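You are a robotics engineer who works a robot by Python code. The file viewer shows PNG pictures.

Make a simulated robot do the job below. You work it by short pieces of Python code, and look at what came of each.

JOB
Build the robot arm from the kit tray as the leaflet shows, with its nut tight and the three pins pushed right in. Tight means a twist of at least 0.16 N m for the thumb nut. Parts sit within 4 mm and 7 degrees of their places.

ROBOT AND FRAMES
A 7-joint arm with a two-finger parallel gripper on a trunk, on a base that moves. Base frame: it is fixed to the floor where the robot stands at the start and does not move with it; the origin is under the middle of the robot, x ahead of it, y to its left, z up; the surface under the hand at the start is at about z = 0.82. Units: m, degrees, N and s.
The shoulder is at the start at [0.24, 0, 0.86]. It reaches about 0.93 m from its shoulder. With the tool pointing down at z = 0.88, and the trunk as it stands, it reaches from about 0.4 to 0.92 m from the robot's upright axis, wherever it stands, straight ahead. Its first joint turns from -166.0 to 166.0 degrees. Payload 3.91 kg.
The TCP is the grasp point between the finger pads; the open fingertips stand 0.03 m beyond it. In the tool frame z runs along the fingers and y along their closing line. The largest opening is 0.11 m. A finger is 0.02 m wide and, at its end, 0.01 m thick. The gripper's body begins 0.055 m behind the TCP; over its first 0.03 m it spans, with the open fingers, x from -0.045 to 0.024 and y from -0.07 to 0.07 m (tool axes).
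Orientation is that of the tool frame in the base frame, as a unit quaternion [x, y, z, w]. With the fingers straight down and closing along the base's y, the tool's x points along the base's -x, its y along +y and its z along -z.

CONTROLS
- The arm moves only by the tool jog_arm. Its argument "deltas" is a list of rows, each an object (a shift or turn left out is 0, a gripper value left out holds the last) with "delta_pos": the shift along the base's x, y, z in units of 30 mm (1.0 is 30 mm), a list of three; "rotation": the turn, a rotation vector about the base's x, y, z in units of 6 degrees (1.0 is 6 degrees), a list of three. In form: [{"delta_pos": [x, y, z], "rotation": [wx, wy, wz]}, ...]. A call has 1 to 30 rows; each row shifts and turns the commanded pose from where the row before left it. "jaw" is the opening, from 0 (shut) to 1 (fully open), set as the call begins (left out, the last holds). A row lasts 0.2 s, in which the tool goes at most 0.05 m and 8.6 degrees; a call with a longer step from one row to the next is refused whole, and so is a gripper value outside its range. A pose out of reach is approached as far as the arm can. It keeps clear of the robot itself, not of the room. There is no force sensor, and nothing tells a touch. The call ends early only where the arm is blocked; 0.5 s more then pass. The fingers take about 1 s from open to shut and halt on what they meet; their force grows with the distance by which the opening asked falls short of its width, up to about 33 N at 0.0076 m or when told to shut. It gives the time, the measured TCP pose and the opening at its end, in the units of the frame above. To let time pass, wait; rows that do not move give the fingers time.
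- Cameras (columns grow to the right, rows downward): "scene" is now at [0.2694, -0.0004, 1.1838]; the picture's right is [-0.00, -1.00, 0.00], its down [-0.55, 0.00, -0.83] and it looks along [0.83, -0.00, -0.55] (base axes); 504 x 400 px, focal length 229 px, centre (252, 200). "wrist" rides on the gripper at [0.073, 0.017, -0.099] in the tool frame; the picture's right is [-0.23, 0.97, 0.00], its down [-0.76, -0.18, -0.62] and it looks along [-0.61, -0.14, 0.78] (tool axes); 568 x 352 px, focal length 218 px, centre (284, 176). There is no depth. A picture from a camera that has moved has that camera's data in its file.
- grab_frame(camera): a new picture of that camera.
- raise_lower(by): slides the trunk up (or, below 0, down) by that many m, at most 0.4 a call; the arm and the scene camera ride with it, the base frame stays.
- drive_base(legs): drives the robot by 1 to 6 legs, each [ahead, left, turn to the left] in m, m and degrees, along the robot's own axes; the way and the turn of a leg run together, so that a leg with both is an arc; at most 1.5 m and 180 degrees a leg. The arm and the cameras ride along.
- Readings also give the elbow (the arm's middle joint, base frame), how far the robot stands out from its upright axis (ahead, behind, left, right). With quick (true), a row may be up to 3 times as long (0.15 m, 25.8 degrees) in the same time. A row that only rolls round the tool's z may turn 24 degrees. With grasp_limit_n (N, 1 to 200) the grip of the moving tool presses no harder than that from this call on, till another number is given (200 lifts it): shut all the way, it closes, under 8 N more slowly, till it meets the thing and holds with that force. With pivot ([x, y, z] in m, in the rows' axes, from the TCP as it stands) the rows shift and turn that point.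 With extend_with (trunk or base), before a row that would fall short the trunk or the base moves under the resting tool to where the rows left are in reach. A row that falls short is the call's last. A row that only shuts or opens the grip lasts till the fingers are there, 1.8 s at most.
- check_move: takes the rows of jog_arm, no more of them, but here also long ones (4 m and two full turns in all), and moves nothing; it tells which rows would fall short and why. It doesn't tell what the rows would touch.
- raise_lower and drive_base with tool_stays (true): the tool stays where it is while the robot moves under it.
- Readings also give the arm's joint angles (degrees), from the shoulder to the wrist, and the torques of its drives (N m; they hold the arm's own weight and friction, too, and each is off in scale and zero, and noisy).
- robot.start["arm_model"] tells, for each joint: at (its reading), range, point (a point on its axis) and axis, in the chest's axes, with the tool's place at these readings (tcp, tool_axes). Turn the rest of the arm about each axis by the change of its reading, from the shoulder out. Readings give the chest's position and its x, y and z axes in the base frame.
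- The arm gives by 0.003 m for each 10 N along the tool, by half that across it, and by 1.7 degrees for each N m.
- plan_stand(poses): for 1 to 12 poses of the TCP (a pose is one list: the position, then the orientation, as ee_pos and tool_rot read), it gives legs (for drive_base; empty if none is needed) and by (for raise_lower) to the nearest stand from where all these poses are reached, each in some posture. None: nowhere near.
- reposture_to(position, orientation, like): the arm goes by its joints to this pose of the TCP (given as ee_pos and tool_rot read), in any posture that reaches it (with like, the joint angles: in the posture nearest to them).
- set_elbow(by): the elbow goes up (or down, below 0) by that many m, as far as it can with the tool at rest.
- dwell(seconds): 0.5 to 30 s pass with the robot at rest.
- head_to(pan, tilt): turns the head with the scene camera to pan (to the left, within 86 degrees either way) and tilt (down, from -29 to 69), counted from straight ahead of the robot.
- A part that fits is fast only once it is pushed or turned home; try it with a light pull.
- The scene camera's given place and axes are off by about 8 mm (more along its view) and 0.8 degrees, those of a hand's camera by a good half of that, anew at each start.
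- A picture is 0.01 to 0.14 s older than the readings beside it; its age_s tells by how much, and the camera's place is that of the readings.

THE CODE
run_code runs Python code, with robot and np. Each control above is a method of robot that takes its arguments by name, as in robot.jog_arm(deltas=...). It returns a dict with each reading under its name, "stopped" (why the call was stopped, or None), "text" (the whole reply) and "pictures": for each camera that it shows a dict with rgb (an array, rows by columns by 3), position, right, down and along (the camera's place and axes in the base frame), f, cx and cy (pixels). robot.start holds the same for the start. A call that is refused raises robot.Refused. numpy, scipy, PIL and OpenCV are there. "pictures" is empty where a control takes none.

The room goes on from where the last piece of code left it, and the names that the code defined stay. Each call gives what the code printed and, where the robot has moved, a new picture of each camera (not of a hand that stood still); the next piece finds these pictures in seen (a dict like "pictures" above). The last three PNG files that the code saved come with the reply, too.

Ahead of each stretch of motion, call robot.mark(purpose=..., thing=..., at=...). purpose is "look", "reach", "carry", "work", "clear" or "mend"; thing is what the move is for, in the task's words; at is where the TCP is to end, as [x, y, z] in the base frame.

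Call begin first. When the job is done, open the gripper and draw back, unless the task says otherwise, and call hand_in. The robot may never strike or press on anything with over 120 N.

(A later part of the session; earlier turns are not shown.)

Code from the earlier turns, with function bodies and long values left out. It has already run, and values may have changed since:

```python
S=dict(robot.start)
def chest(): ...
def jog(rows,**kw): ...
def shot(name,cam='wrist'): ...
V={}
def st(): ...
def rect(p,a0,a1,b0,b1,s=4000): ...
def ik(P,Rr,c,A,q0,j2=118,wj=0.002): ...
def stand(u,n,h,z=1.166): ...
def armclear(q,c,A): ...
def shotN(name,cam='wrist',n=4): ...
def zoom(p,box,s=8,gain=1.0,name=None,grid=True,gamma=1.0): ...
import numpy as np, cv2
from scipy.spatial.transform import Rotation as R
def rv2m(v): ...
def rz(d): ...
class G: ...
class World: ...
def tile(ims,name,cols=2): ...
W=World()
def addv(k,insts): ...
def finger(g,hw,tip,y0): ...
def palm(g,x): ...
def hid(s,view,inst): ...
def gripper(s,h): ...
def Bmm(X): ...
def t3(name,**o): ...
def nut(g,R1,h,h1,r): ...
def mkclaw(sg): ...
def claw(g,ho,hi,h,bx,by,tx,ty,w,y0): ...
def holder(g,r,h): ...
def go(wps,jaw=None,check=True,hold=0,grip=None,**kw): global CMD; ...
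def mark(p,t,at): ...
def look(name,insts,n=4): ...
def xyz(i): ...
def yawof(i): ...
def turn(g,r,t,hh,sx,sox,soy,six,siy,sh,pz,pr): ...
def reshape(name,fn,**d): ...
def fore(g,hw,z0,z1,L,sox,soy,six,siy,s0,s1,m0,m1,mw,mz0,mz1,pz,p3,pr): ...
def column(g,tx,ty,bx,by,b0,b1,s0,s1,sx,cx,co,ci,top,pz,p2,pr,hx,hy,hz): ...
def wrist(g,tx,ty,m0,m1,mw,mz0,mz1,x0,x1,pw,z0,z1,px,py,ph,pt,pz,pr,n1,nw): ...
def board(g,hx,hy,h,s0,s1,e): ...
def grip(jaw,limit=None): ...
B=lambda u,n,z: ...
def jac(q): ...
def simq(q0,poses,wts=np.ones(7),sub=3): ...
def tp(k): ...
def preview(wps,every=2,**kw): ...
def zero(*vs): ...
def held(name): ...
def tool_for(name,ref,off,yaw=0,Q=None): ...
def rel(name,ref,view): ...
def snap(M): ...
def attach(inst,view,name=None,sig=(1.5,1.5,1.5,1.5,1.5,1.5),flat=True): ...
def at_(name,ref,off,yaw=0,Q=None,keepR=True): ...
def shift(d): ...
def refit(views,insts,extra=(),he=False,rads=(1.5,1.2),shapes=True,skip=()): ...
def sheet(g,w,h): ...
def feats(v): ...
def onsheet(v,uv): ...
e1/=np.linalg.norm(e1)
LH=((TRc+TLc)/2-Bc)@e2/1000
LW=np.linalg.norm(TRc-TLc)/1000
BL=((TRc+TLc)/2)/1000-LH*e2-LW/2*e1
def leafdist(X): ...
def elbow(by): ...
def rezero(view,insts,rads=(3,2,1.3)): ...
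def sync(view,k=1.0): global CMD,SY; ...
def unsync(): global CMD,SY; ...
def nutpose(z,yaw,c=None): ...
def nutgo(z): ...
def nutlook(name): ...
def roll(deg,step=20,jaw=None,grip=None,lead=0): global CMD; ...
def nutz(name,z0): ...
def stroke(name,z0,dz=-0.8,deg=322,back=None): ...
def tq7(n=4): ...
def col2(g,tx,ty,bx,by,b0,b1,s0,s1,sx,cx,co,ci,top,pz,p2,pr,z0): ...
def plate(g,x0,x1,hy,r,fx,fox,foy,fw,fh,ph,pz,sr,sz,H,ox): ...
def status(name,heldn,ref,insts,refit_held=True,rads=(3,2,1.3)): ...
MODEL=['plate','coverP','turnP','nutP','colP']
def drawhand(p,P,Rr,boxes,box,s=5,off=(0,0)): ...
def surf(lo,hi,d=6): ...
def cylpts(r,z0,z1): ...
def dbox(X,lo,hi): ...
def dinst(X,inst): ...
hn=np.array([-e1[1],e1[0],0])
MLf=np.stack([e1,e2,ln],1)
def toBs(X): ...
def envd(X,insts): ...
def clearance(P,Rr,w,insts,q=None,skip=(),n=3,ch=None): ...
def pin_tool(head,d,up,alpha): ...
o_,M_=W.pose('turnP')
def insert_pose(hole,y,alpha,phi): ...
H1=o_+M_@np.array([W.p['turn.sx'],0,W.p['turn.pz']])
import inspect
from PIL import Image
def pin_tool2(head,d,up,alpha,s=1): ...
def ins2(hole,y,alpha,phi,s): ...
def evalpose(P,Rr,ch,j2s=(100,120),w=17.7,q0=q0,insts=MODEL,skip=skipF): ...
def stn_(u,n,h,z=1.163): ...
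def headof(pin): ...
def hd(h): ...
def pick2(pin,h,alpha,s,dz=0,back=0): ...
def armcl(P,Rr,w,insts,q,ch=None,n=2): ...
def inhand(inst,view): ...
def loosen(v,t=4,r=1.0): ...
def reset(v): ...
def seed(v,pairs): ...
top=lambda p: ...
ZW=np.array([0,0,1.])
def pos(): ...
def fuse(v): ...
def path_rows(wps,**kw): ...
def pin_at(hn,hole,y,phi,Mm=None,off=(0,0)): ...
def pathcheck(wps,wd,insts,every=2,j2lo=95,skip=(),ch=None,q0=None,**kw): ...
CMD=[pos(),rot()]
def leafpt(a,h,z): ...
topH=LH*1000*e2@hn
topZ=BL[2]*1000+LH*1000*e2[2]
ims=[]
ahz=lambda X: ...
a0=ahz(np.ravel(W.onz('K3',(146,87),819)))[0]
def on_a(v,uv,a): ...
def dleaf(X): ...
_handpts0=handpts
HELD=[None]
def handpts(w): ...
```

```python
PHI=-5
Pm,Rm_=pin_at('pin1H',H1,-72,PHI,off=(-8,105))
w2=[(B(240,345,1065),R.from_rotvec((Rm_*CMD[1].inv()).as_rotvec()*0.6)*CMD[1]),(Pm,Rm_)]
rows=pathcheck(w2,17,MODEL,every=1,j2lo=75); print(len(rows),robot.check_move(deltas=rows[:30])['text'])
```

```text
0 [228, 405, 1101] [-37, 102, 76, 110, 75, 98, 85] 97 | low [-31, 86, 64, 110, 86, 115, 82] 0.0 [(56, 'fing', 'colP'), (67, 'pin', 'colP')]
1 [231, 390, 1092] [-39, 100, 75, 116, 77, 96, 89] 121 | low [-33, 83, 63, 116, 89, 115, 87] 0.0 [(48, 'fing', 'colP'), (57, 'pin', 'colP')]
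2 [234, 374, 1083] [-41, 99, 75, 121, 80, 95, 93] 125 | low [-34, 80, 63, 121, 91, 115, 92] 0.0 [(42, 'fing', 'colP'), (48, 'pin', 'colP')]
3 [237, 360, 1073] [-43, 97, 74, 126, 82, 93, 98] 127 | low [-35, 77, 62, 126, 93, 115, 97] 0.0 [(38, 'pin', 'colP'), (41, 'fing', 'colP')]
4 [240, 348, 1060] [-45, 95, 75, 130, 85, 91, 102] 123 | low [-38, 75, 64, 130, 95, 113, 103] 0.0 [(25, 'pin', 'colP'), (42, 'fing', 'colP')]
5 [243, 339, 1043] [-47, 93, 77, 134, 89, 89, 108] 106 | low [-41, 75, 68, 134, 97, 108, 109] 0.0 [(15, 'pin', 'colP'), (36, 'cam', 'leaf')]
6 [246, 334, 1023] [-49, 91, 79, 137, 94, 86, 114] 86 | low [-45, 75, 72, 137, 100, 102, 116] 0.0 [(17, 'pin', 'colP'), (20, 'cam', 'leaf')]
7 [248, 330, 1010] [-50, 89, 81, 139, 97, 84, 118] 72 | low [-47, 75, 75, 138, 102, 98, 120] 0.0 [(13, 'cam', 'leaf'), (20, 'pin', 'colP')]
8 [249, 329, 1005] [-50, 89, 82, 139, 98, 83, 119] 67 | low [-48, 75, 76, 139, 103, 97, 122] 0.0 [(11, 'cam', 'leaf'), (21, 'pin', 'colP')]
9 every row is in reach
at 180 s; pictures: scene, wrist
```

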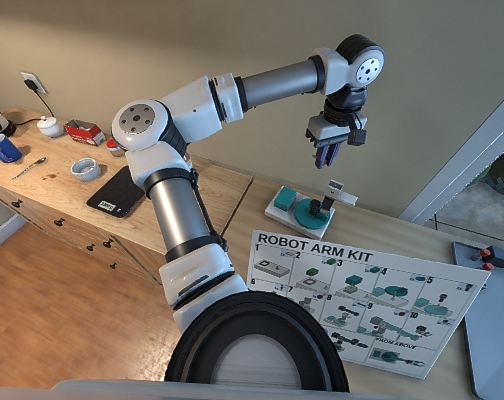

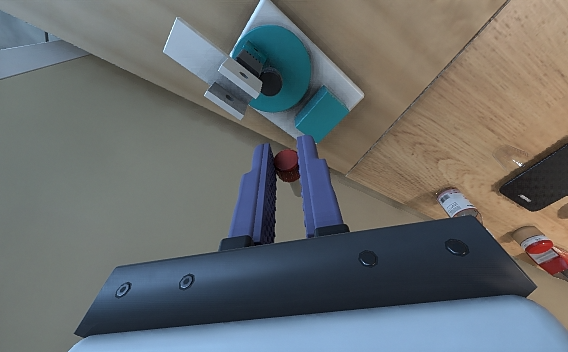

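```python
def tilt_about(PR,pt,axis,deg):
    Q=R.from_rotvec(np.asarray(axis)*deg,degrees=True); return pt+Q.apply(PR[0]-pt),Q*PR[1]
def pin_hover(hn,hole,y,phi,off,unlean):
    PR=pin_at(hn,hole,y,phi,off=off); pt=PR[0]+PR[1].apply(held(hn)[0])/1000
    return tilt_about(PR,pt,M_[:,0],-unlean)
Pm,Rm_=pin_hover('pin1H',H1,-66,PHI,(-8,70),14)
print(Rm_.apply([0,0,1.])@M_)
w2=[(B(245,355,1055),R.from_rotvec((Rm_*CMD[1].inv()).as_rotvec()*0.6)*CMD[1]),(Pm,Rm_)]
w3=[pin_hover('pin1H',H1,-59,PHI,(0,4),0)]
rows=pathcheck(w2+w3,17,MODEL,every=1,j2lo=85); print(len(rows),robot.check_move(deltas=rows[:30])['text'])
```

```text
[ 0.083   0.0666 -0.9943]
0 [228, 406, 1100] [-37, 101, 76, 110, 74, 99, 85] 92 | low [-31, 86, 64, 109, 85, 115, 82] 0.0 [(55, 'fing', 'colP'), (65, 'pin', 'colP')]
1 [233, 393, 1089] [-38, 100, 76, 113, 76, 98, 90] 107 | low [-33, 85, 66, 113, 85, 113, 87] 0.0 [(44, 'fing', 'colP'), (52, 'pin', 'colP')]
2 [237, 380, 1077] [-39, 98, 76, 117, 77, 97, 95] 118 | low [-35, 85, 67, 117, 85, 110, 93] 0.0 [(34, 'fing', 'colP'), (39, 'pin', 'colP')]
3 [241, 367, 1065] [-40, 96, 76, 120, 78, 96, 100] 117 | low [-37, 85, 69, 120, 85, 107, 98] 0.0 [(26, 'pin', 'colP'), (30, 'fing', 'colP')]
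4 [245, 357, 1047] [-41, 94, 77, 123, 80, 94, 105] 115 | low [-39, 85, 72, 123, 85, 104, 104] 0.0 [(13, 'pin', 'colP'), (33, 'fing', 'colP')]
5 [247, 350, 1025] [-42, 92, 80, 126, 83, 93, 111] 107 | low [-40, 85, 76, 126, 87, 100, 110] 0.0 [(9, 'pin', 'colP'), (41, 'fing', 'colP')]
6 [249, 345, 998] [-43, 89, 83, 127, 87, 91, 117] 89 | low [-42, 85, 80, 127, 89, 95, 117] 0.0 [(12, 'pin', 'colP'), (46, 'cam', 'leaf')]
7 [252, 342, 968] [-44, 87, 87, 130, 93, 88, 121] 66 | low [-44, 85, 86, 130, 94, 89, 121] 0.0 [(13, 'pin', 'colP'), (29, 'side', 'colP')]
8 [256, 341, 935] [-46, 84, 92, 134, 103, 83, 121] 37 | low [-46, 85, 92, 134, 103, 82, 121] 0.0 [(12, 'pin', 'colP'), (17, 'pin', 'turnP')]
9 [258, 340, 913] [-48, 82, 96, 136, 112, 79, 119] 16 | low [-48, 85, 97, 136, 110, 76, 118] 0.0 [(8, 'pin', 'turnP'), (15, 'pin', 'colP')]
10 [259, 340, 904] [-49, 81, 98, 137, 115, 78, 119] 9 | low [-48, 85, 99, 136, 114, 74, 117] 0.0 [(8, 'pin', 'turnP'), (14, 'fing', 'turnP')]
11 every row is in reach
at 180 s; pictures: scene, wrist
```

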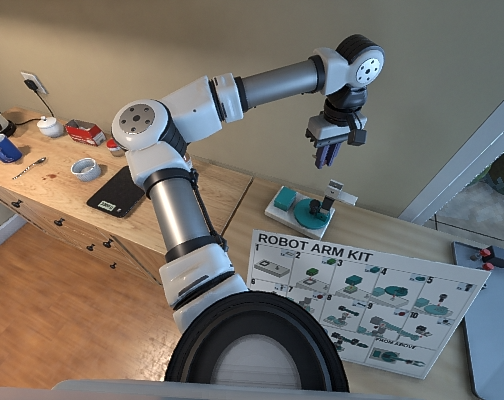

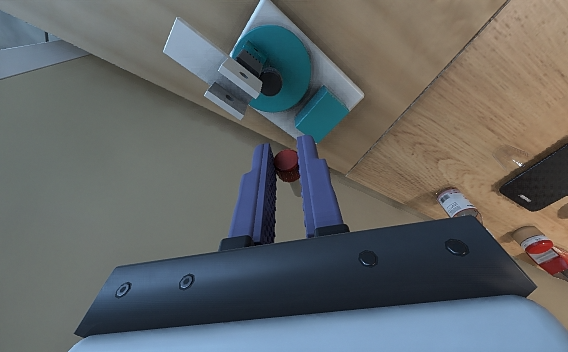

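```python
Pm,Rm_=pin_hover('pin1H',H1,-73,PHI,(-8,70),14)
w2=[(B(243,338,1060),R.from_rotvec((Rm_*CMD[1].inv()).as_rotvec()*0.6)*CMD[1]),(Pm,Rm_)]
go(w2,v=0.035)
elbow(0.17)
look('p1f',MODEL+['pin1H']); loosen('p1f',2,0.4); rezero('p1f',MODEL,rads=(4,2,1.3))
im=W.draw('p1f',box=(180,20,420,240)); Image.fromarray(im).save('z.png')
w3=[pin_hover('pin1H',H1,-57,PHI,(0,2),0)]
rows=pathcheck(w3,17,MODEL,every=1,j2lo=90,v=0.025,w=4)
```

```text
rows 9 err mm [0.6 0.8 0.5] deg [-0.13  0.13 -0.08] B [249.5 334.9 975. ] w 0.0166 q [-44.1, 87.4, 85.5, 129.5, 89.5, 89.1, 122.4] clear [0.156, 0.118, 0.136]
elbow [-42.7, 116.1, 99.7, 129.6, 74.6, 60.6, 126.3] [0.202, 0.161, 0.135]
p1f@ x=0.41(0.36) y=0.16(0.22) z=1.54(0.27) a=0.00(0.09) b=0.37(0.12) c=0.06(0.08)
0 [251, 335, 966] [-43, 116, 101, 131, 78, 58, 124] 105 | low [-45, 90, 88, 131, 91, 84, 122] 0.0 [(20, 'pin', 'colP'), (33, 'pin', 'nutP')]
1 [253, 337, 949] [-42, 115, 104, 132, 85, 55, 121] 88 | low [-46, 90, 92, 132, 96, 80, 121] 0.0 [(16, 'pin', 'colP'), (25, 'pin', 'nutP')]
2 [255, 339, 933] [-41, 114, 106, 134, 92, 52, 116] 71 | low [-46, 90, 95, 134, 101, 76, 119] 0.0 [(14, 'pin', 'colP'), (17, 'pin', 'turnP')]
3 [258, 341, 917] [-41, 113, 109, 135, 100, 50, 111] 55 | low [-47, 90, 98, 135, 107, 73, 117] 0.0 [(9, 'pin', 'turnP'), (15, 'pin', 'colP')]
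4 [259, 342, 906] [-40, 111, 111, 136, 106, 49, 107] 46 | low [-47, 90, 101, 136, 111, 70, 116] 0.0 [(6, 'pin', 'turnP'), (13, 'pin', 'colP')]
5 [259, 342, 902] [-40, 111, 112, 136, 108, 49, 106] 42 | low [-47, 90, 102, 136, 113, 69, 115] 0.0 [(6, 'pin', 'turnP'), (12, 'fing', 'turnP')]
at 184 s; pictures: scene, wrist, z.png
```

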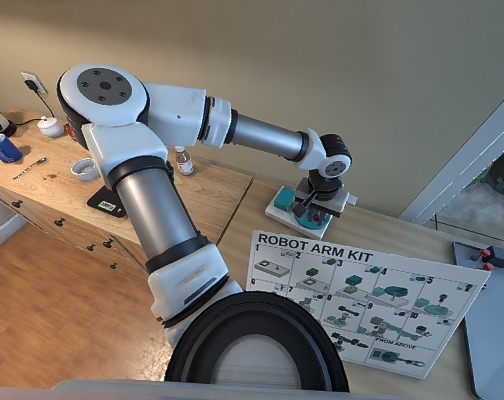

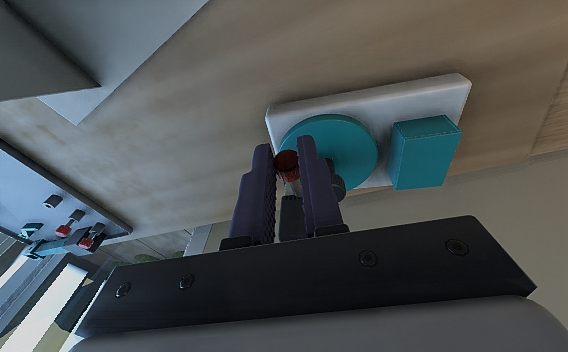

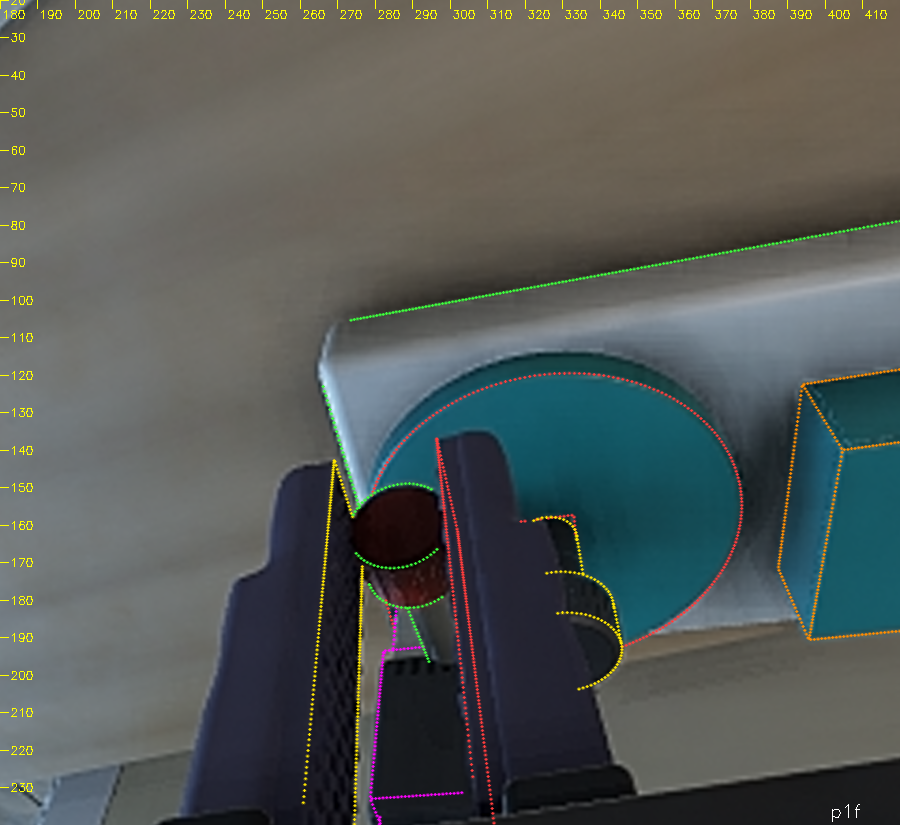

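```python
go([pin_hover('pin1H',H1,-56,PHI,(0,0),0)],v=0.022,w=4)
look('p1g',MODEL+['pin1H'],n=8); loosen('p1g',2,0.3); rezero('p1g',MODEL,rads=(4,2,1.3))
def pinrel(hn,view,hole,Mm=None,L=34):
    Mm=M_ if Mm is None else Mm
    o,Q=W.pose(hn,view); d=Mm.T@(-Q[:,2]); h=Mm.T@(o-hole); print(view,'head',np.round(h,2),'tip',np.round(h+d*L,2),'tilt x,z deg',np.round(np.degrees(d[[0,2]]),2)); return h,d
pinrel('pin1H','p1g',H1)
b=(255,135,345,235); tile([W.draw('p1g',box=b,gamma=0.6),W.draw('p1g',box=b,over=False,gamma=0.6)],'z.png')
Image.fromarray(W.draw('p1g',box=(200,40,568,260),gamma=0.7)).save('z2.png')
```

```text
rows 6 err mm [-0.3  0.2  0.1] deg [ 0.14 -0.01  0.04] B [259.4 343.1 900.2] w 0.0166 q [-42.7, 104.1, 108.2, 135.8, 109.3, 55.8, 109.1] clear [0.177, 0.087, 0.094]
p1g@ x=-0.24(0.19) y=-0.32(0.12) z=0.37(0.17) a=0.11(0.06) b=0.44(0.10) c=0.28(0.08)
p1g head [  0.12 -57.52   0.51] tip [ -0.08 -23.53   0.26] tilt x,z deg [-0.33 -0.42]
at 185 s; pictures: scene, wrist, z.png, z2.png
```

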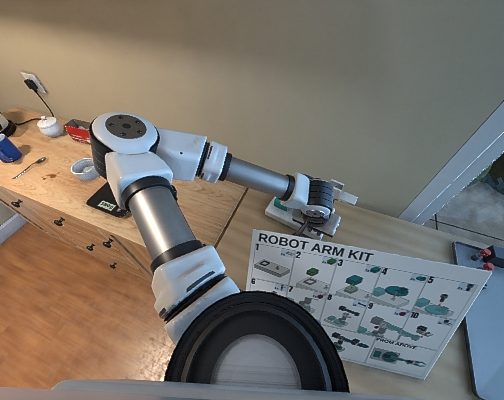

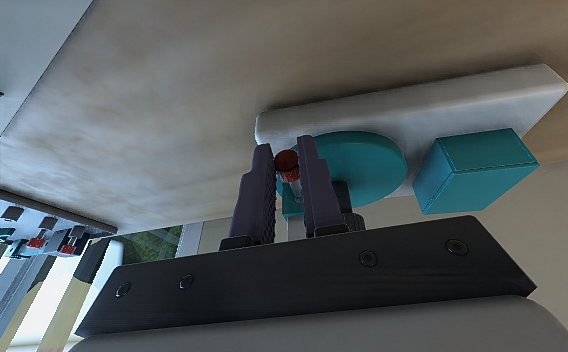

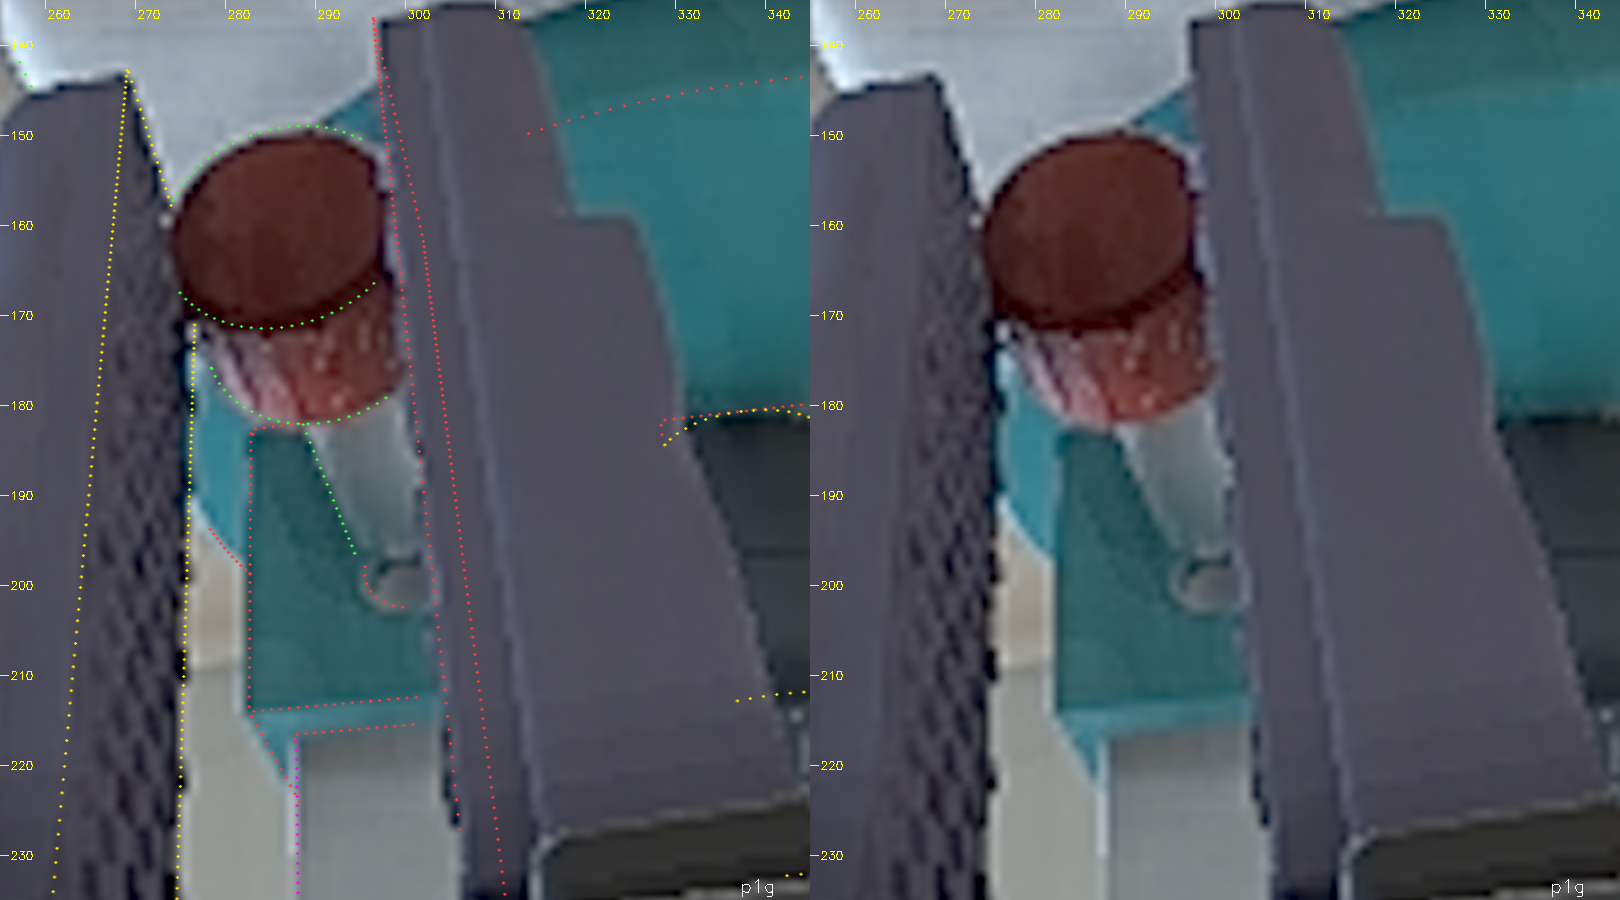

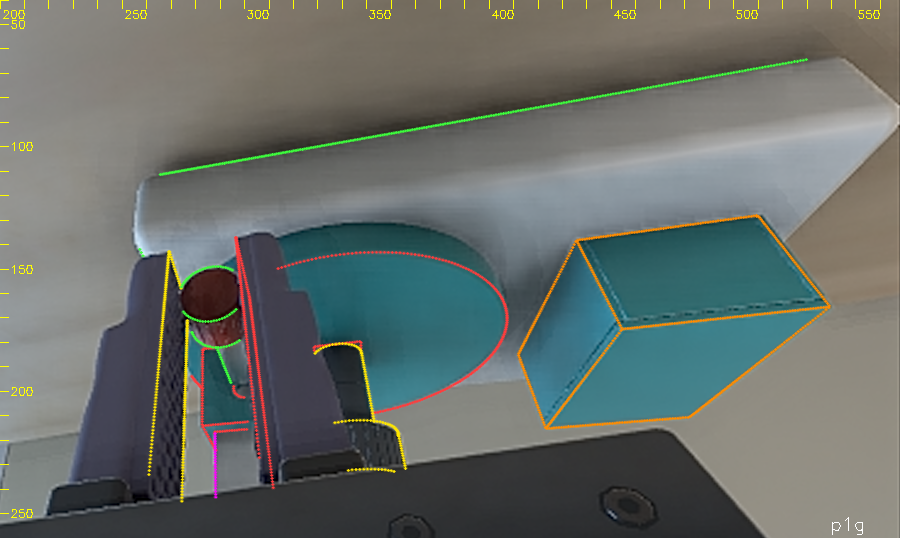

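```python
sync('p1g',0.5)
mark('work','pin 1',pin_at('pin1H',H1,-26,PHI)[0])
go([pin_at('pin1H',H1,-44,PHI,off=(0,0.1))],v=0.006)
look('p1h',MODEL+['pin1H'],n=8); loosen('p1h',2,0.3); rezero('p1h',MODEL,rads=(4,2,1.3))
pinrel('pin1H','p1h',H1); print(S['joint torques'])
b=(255,135,345,235); tile([W.draw('p1h',box=b,gamma=0.6),W.draw('p1h',box=b,over=False,gamma=0.6)],'z.png')
```

```text
offset [-1.11 -1.43  0.77] [0.22 0.5  0.32]
rows 4 err mm [-0.4  1.2 -0.2] deg [-0.26 -0.41 -0.03] B [260.4 355.2 900. ] w 0.0166 q [-41.9, 103.7, 108.1, 133.9, 108.8, 55.3, 110.1] clear [0.175, 0.093, 0.104]
p1h@ x=-0.32(0.17) y=-1.73(0.10) z=0.52(0.14) a=0.21(0.06) b=0.56(0.09) c=0.41(0.07)
p1h head [  0.39 -45.77   0.25] tip [  0.16 -11.77   0.17] tilt x,z deg [-0.4  -0.14]
[0.17, 12.71, -7.46, -0.09, 0.27, -0.05, 0.09]
at 186 s; pictures: scene, wrist, z.png
```

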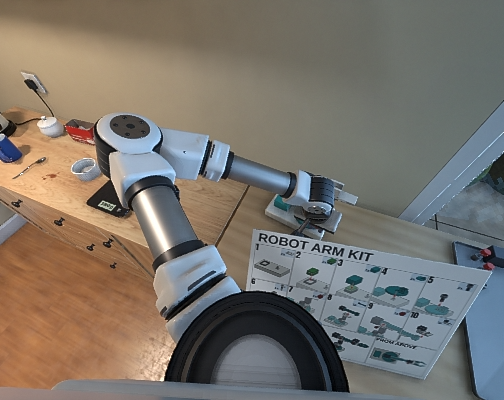

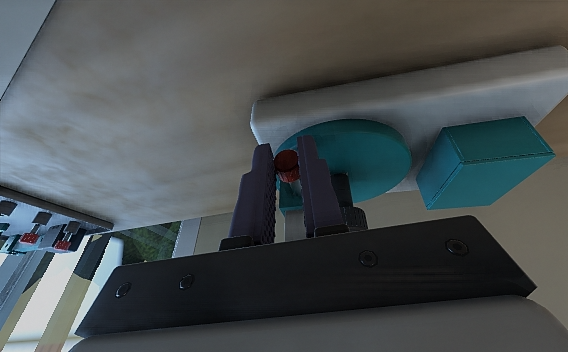

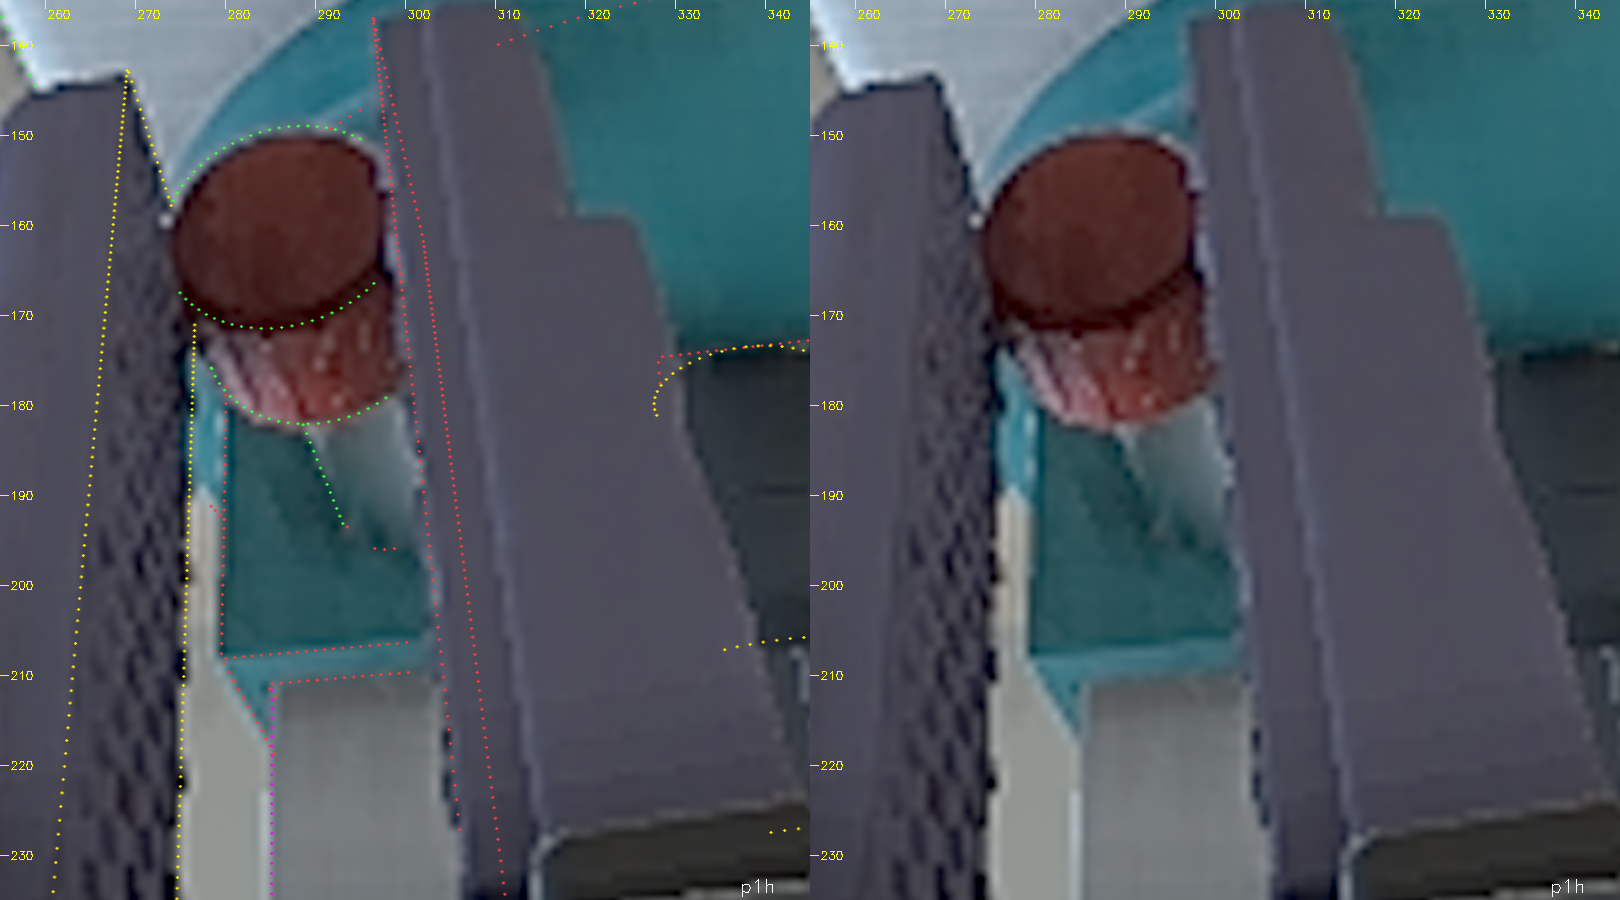

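```python
D=M_[:,1]
def lag(): return float((pos()-CMD[0])@D*1000)
l0=lag()
go([shift(D*9)],v=0.006); print(l0,lag(),S['joint torques'])
if lag()-l0>-2.0:
    go([shift(D*11)],v=0.006); print(lag(),S['joint torques'])
look('p1i',MODEL+['pin1H'],n=8); loosen('p1i',2,0.3); rezero('p1i',MODEL,rads=(4,2,1.3))
pinrel('pin1H','p1i',H1)
b=(255,125,345,225); tile([W.draw('p1i',box=b,gamma=0.6),W.draw('p1i',box=b,over=False,gamma=0.6)],'z.png')
```

```text
rows 4 err mm [-1.4  0.  -0.3] deg [-0.25 -0.3  -0.14] B [262.4 362.7 899.9] w 0.0166 q [-41.1, 103.6, 108.0, 132.4, 107.9, 55.1, 111.2] clear [0.173, 0.099, 0.112]
-0.10604887720447596 -1.3341687517016663 [-0.65, 12.62, -7.56, -0.14, 0.34, 0.06, 0.06]
rows 4 err mm [-1.4  0.3 -1.3] deg [-0.26 -0.41 -0.03] B [264.  373.7 898.9] w 0.0166 q [-39.8, 103.4, 107.9, 130.2, 106.8, 55.1, 112.2] clear [0.17, 0.107, 0.124]
-1.2708422665462284 [-0.19, 12.91, -7.93, 0.28, 0.44, 0.02, 0.06]
p1i@ x=-0.33(0.12) y=-0.69(0.07) z=1.10(0.11) a=0.20(0.05) b=0.57(0.07) c=0.26(0.05)
p1i head [ -0.08 -25.58   0.34] tip [-0.26  8.42  0.22] tilt x,z deg [-0.3 -0.2]
at 189 s; pictures: scene, wrist, z.png
```

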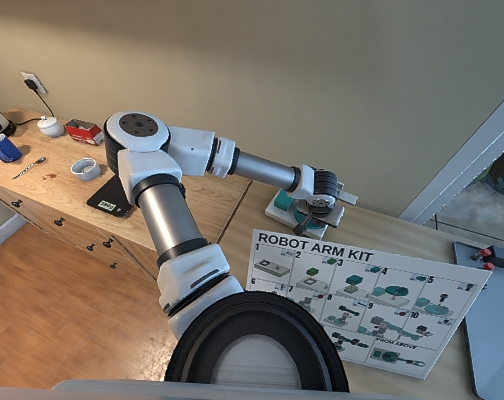

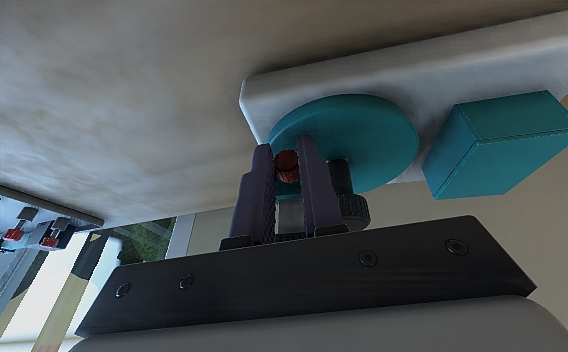

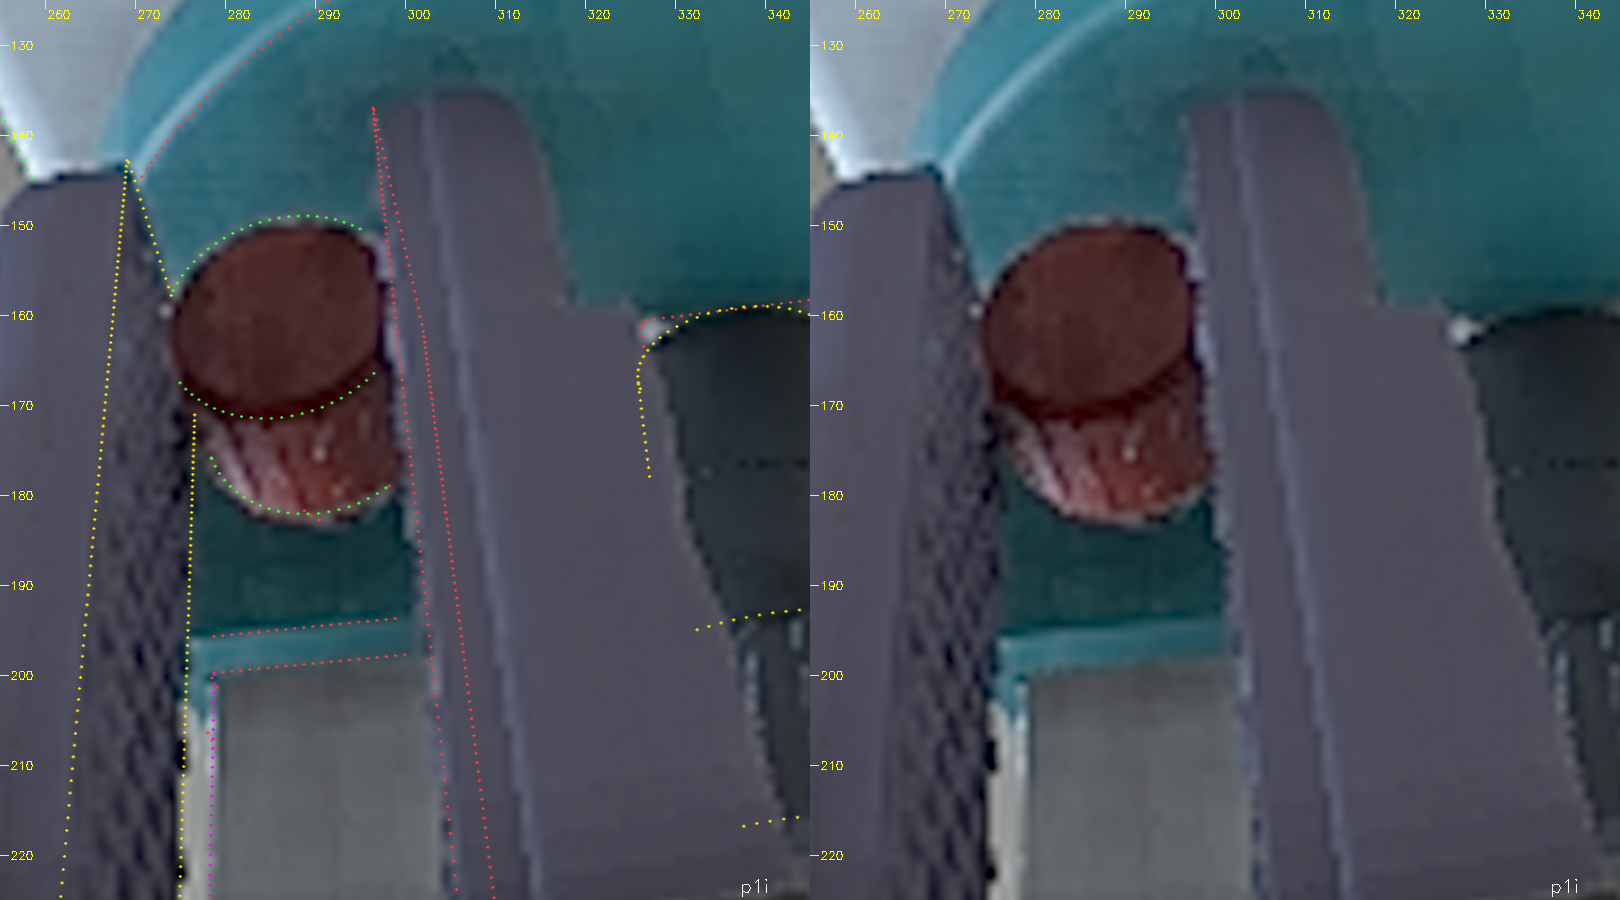

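```python
sync('p1i',0.7)
o_p,Q_p=W.pose('pin1H','p1i'); ot,Mt=W.pose('turnP')
W.place('pin1P','pin',Mt.T@(o_p-ot),0,parent='turnP',R0=np.array([[1,0,0],[0,0,-1.],[0,1,0]]),sig=(0.3,8,0.3,0.01,0.01,0.01))
print(np.round(W.pose('pin1P')[1][:,2],3),np.round(Q_p[:,2],3))
HELD[0]=None
CORN=np.array([-10,0,34.3])
def push_pose(hole,y,Rr,dz=-3.0,corner=CORN,Mm=None):
    Mm=M_ if Mm is None else Mm
    return (hole+Mm@np.array([0,y,dz])-Rr.apply(corner))/1000,Rr
Rpush=R.from_rotvec(M_[:,0]*3,degrees=True)*CMD[1]; print(Rpush.apply(ZW)@M_)
for y in (-42,-26): 
    P,Rr=push_pose(H1,y,Rpush); q=ik(P,Rr,*chest(),S['joint angles'],j2=101)[0]; print(clearance(P,Rr,0,MODEL,q=q,n=6))
grip(0.21)
go([push_pose(H1,-42,Rpush)],v=0.008)
grip(0.0)
look('p1j',MODEL+['pin1P'],n=6); loosen('p1j',2,0.3); rezero('p1j',MODEL,rads=(4,2,1.3))
b=(255,115,345,215); tile([W.draw('p1j',box=b,gamma=0.6),W.draw('p1j',box=b,over=False,gamma=0.6)],'z.png')
def cornerrel(view,hole,corner=CORN,Mm=None):
    Mm=M_ if Mm is None else Mm
    t,M=W.tool(view); return np.round(Mm.T@(t+M@corner-hole),2)
print(cornerrel('p1j',H1),S['joint torques'])
```

```text
offset [-1.94 -1.52  0.75] [-0.   0.2  0.3]
[-0.963 -0.27   0.   ] [-0.961 -0.275  0.003]
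[ 0.0813  0.3524 -0.9323]
[(9, 'fing', 'turnP'), (19, 'fing', 'plate'), (26, 'side', 'colP'), (33, 'fing', 'colP'), (36, 'fing', 'nutP'), (38, 'forearm', 'leaf')]
[(6, 'fing', 'turnP'), (11, 'side', 'colP'), (17, 'fing', 'colP'), (19, 'fing', 'plate'), (23, 'fing', 'nutP'), (29, 'body', 'colP')]
width 0.0238 t 189.3
rows 4 err mm [ 1.   0.6 -0.1] deg [ 0.06 -0.44 -0.35] B [261.3 357.7 902. ] w 0.0238 q [-42.5, 103.4, 108.3, 134.9, 112.8, 54.7, 108.2] clear [0.175, 0.088, 0.098]
width 0.0001 t 191.1
p1j@ x=0.24(0.16) y=0.08(0.09) z=-0.18(0.14) a=0.18(0.06) b=0.52(0.09) c=0.33(0.06)
[  0.34 -41.78  -3.16] [0.06, 12.48, -8.46, 0.85, 0.32, -0.05, 0.11]
at 191 s; pictures: scene, wrist, z.png
```

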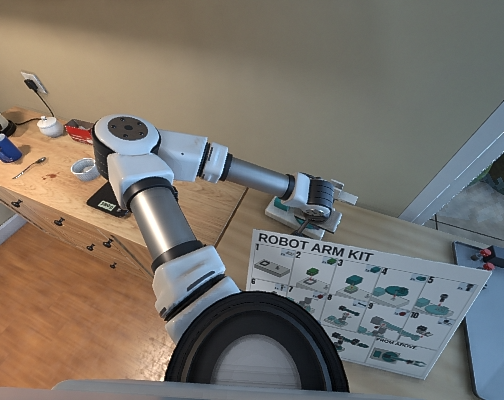

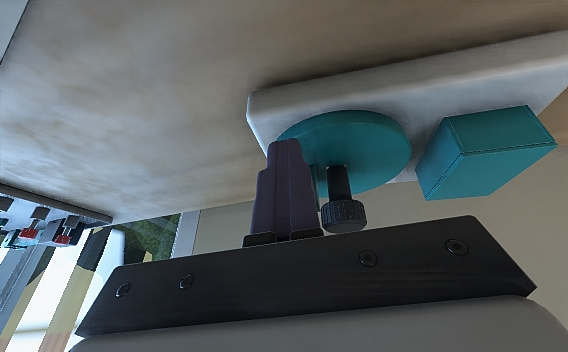

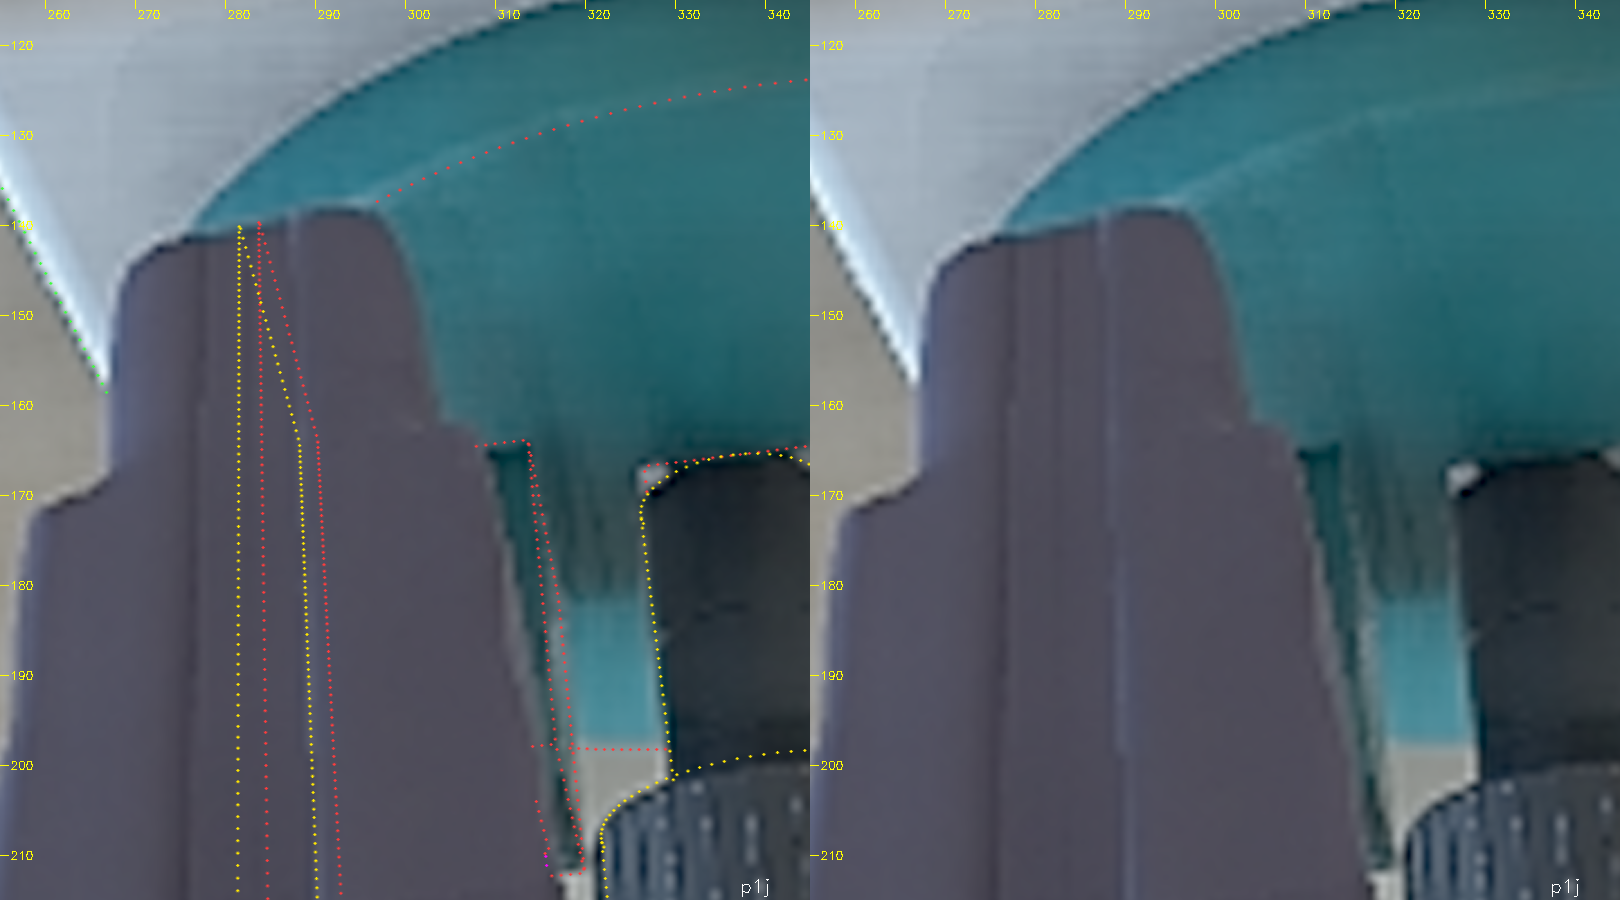

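```python
def force(tq0):
    # tool force from the change of the drive torques (rough)
    q=np.array(S['joint angles'],float); _,_,J=jac(q); c,A=chest()
    dt=np.array(S['joint torques'])-np.array(tq0); Jv=J[:3]; wv=np.array([1,.6,.8,1,4,4,4.])
    F=np.linalg.lstsq((Jv.T*wv[:,None]),dt*wv,rcond=None)[0]; return np.round(M_.T@(A@F),1),np.round(dt,2)
tq0=list(S['joint torques']); l0=lag()
mark('work','pin 1',push_pose(H1,-28,Rpush)[0])
go([push_pose(H1,-25.8,Rpush)],v=0.005,hold=1)
look('p1k',MODEL+['pin1P'],n=6); loosen('p1k',2,0.3); rezero('p1k',MODEL,rads=(4,2,1.3))
print(cornerrel('p1k',H1),'lag',l0,lag(),force(tq0))
Image.fromarray(W.draw('p1k',box=(200,40,568,260),gamma=0.7)).save('z2.png')
```

```text
rows 6 err mm [-3.1 -0.9 -0.6] deg [-0.22 -0.03 -0.4 ] B [263.5 369.4 901.5] w 0.0001 q [-41.0, 103.3, 108.2, 132.3, 111.0, 54.4, 109.9] clear [0.172, 0.098, 0.112]
p1k@ x=1.06(0.13) y=0.21(0.07) z=0.48(0.12) a=0.10(0.05) b=0.60(0.07) c=0.19(0.05)
[  0.32 -29.03  -3.26] lag 0.9962174079176482 -3.2227492865251253 (array([-0.6,  7.5, -0.1]), array([ 0.14,  1.69, -1.56, -3.27,  1.08, -0.37,  0.07]))
at 192 s; pictures: scene, wrist, z2.png
```

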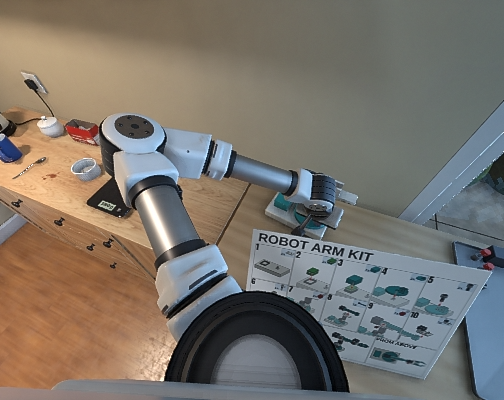

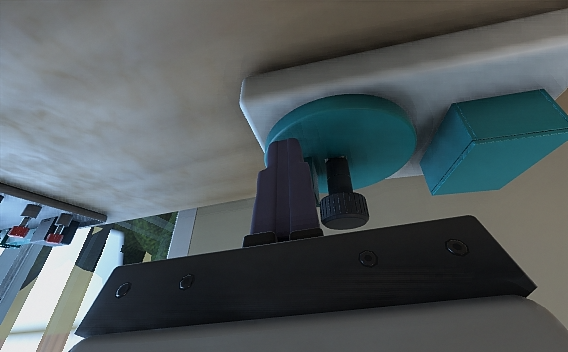

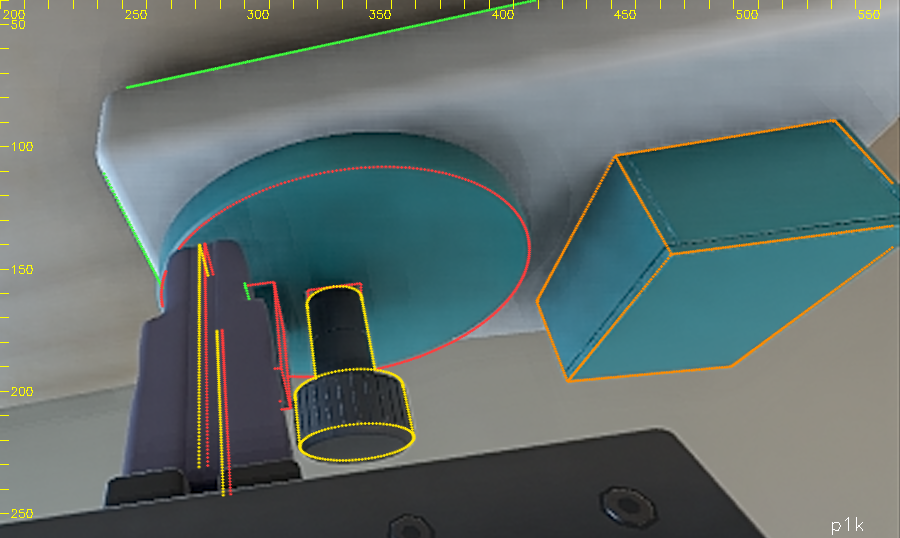

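```python
go([shift(D*5)],v=0.003,hold=1)
look('p1l',MODEL+['pin1P'],n=6); loosen('p1l',2,0.3); rezero('p1l',MODEL,rads=(4,2,1.3))
print(cornerrel('p1l',H1),'lag',l0,lag(),force(tq0))
```

```text
rows 5 err mm [-2.2 -0.4 -1. ] deg [-0.12  0.12 -0.39] B [264.2 375.3 901.2] w 0.0001 q [-40.5, 103.2, 108.1, 131.5, 110.5, 54.4, 110.3] clear [0.171, 0.101, 0.116]
p1l@ x=-1.74(0.17) y=0.29(0.07) z=-0.09(0.12) a=0.17(0.05) b=0.43(0.07) c=-0.18(0.07)
[ -0.39 -25.87  -4.15] lag 0.9962174079176482 -2.2144099988753 (array([-1.1,  9.2, -0.1]), array([-0.76,  1.27, -1.88, -4.07,  1.33, -0.46,  0.04]))
at 194 s; pictures: scene, wrist
```

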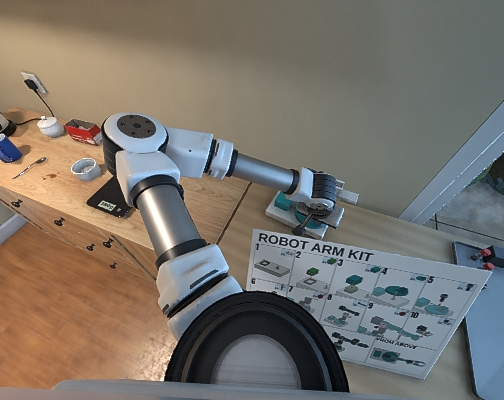

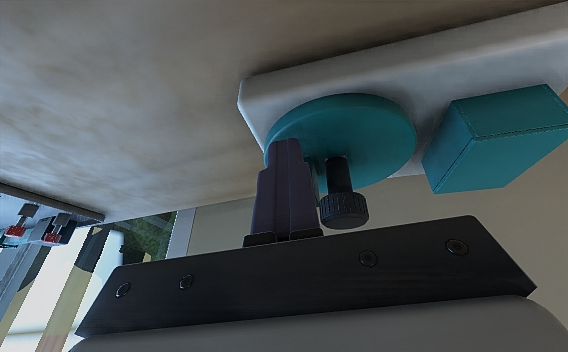

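```python
mark('clear','pin 1',B(252,345,940))
Rb=R.from_rotvec(M_[:,0]*-9,degrees=True)*CMD[1]
P1=CMD[0]-D*0.018; P2=push_pose(H1,-46,Rb,dz=28)[0]
go([(P1,CMD[1])],v=0.012)
go([(P2,Rb)],jaw=0.5,v=0.015,w=4,hold=1)
look('p1m',MODEL+['pin1P','pin2','pin3','hold1','hold2','hold3','fore'],n=8); loosen('p1m',3,0.6); rezero('p1m',MODEL,rads=(4,2,1.3))
W.fit([('p1m','pin1P')],['pin1P:'],rads=(6,4,2,1.3),verbose=False); W.show('pin1P:')
print(M_.T@(W.pose('pin1P')[0]-H1))
b=(250,115,350,225); tile([W.draw('p1m',box=b,gamma=0.6),W.draw('p1m',box=b,over=False,gamma=0.6)],'z.png')
Image.fromarray(W.draw('p1m',box=(0,0,568,352),gamma=0.7,size=1400)).save('z2.png')
```

```text
rows 4 err mm [-0.3  1.4 -1.2] deg [-0.06 -0.35 -0.37] B [260.5 360.  900.9] w 0.0001 q [-42.2, 103.4, 108.3, 134.4, 112.7, 54.6, 108.4] clear [0.175, 0.09, 0.101]
rows 5 err mm [-0.4  1.  -1. ] deg [-0.08 -0.47 -0.21] B [260.4 357.4 935.1] w 0.0547 q [-41.2, 107.8, 102.7, 130.6, 92.9, 58.5, 118.0] clear [0.182, 0.129, 0.133]
p1m@ x=-2.73(0.20) y=-0.19(0.11) z=0.32(0.15) a=0.31(0.06) b=0.71(0.09) c=-1.12(0.06)
pin1P: x=33.72(0.23) y=-30.62(0.43) z=30.33(0.30) rx=0.00(0.01) ry=-0.00(0.01) yaw=0.00(0.01)
[  0.2594 -30.6158   0.4116]
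at 196 s; pictures: scene, wrist, z.png, z2.png
```

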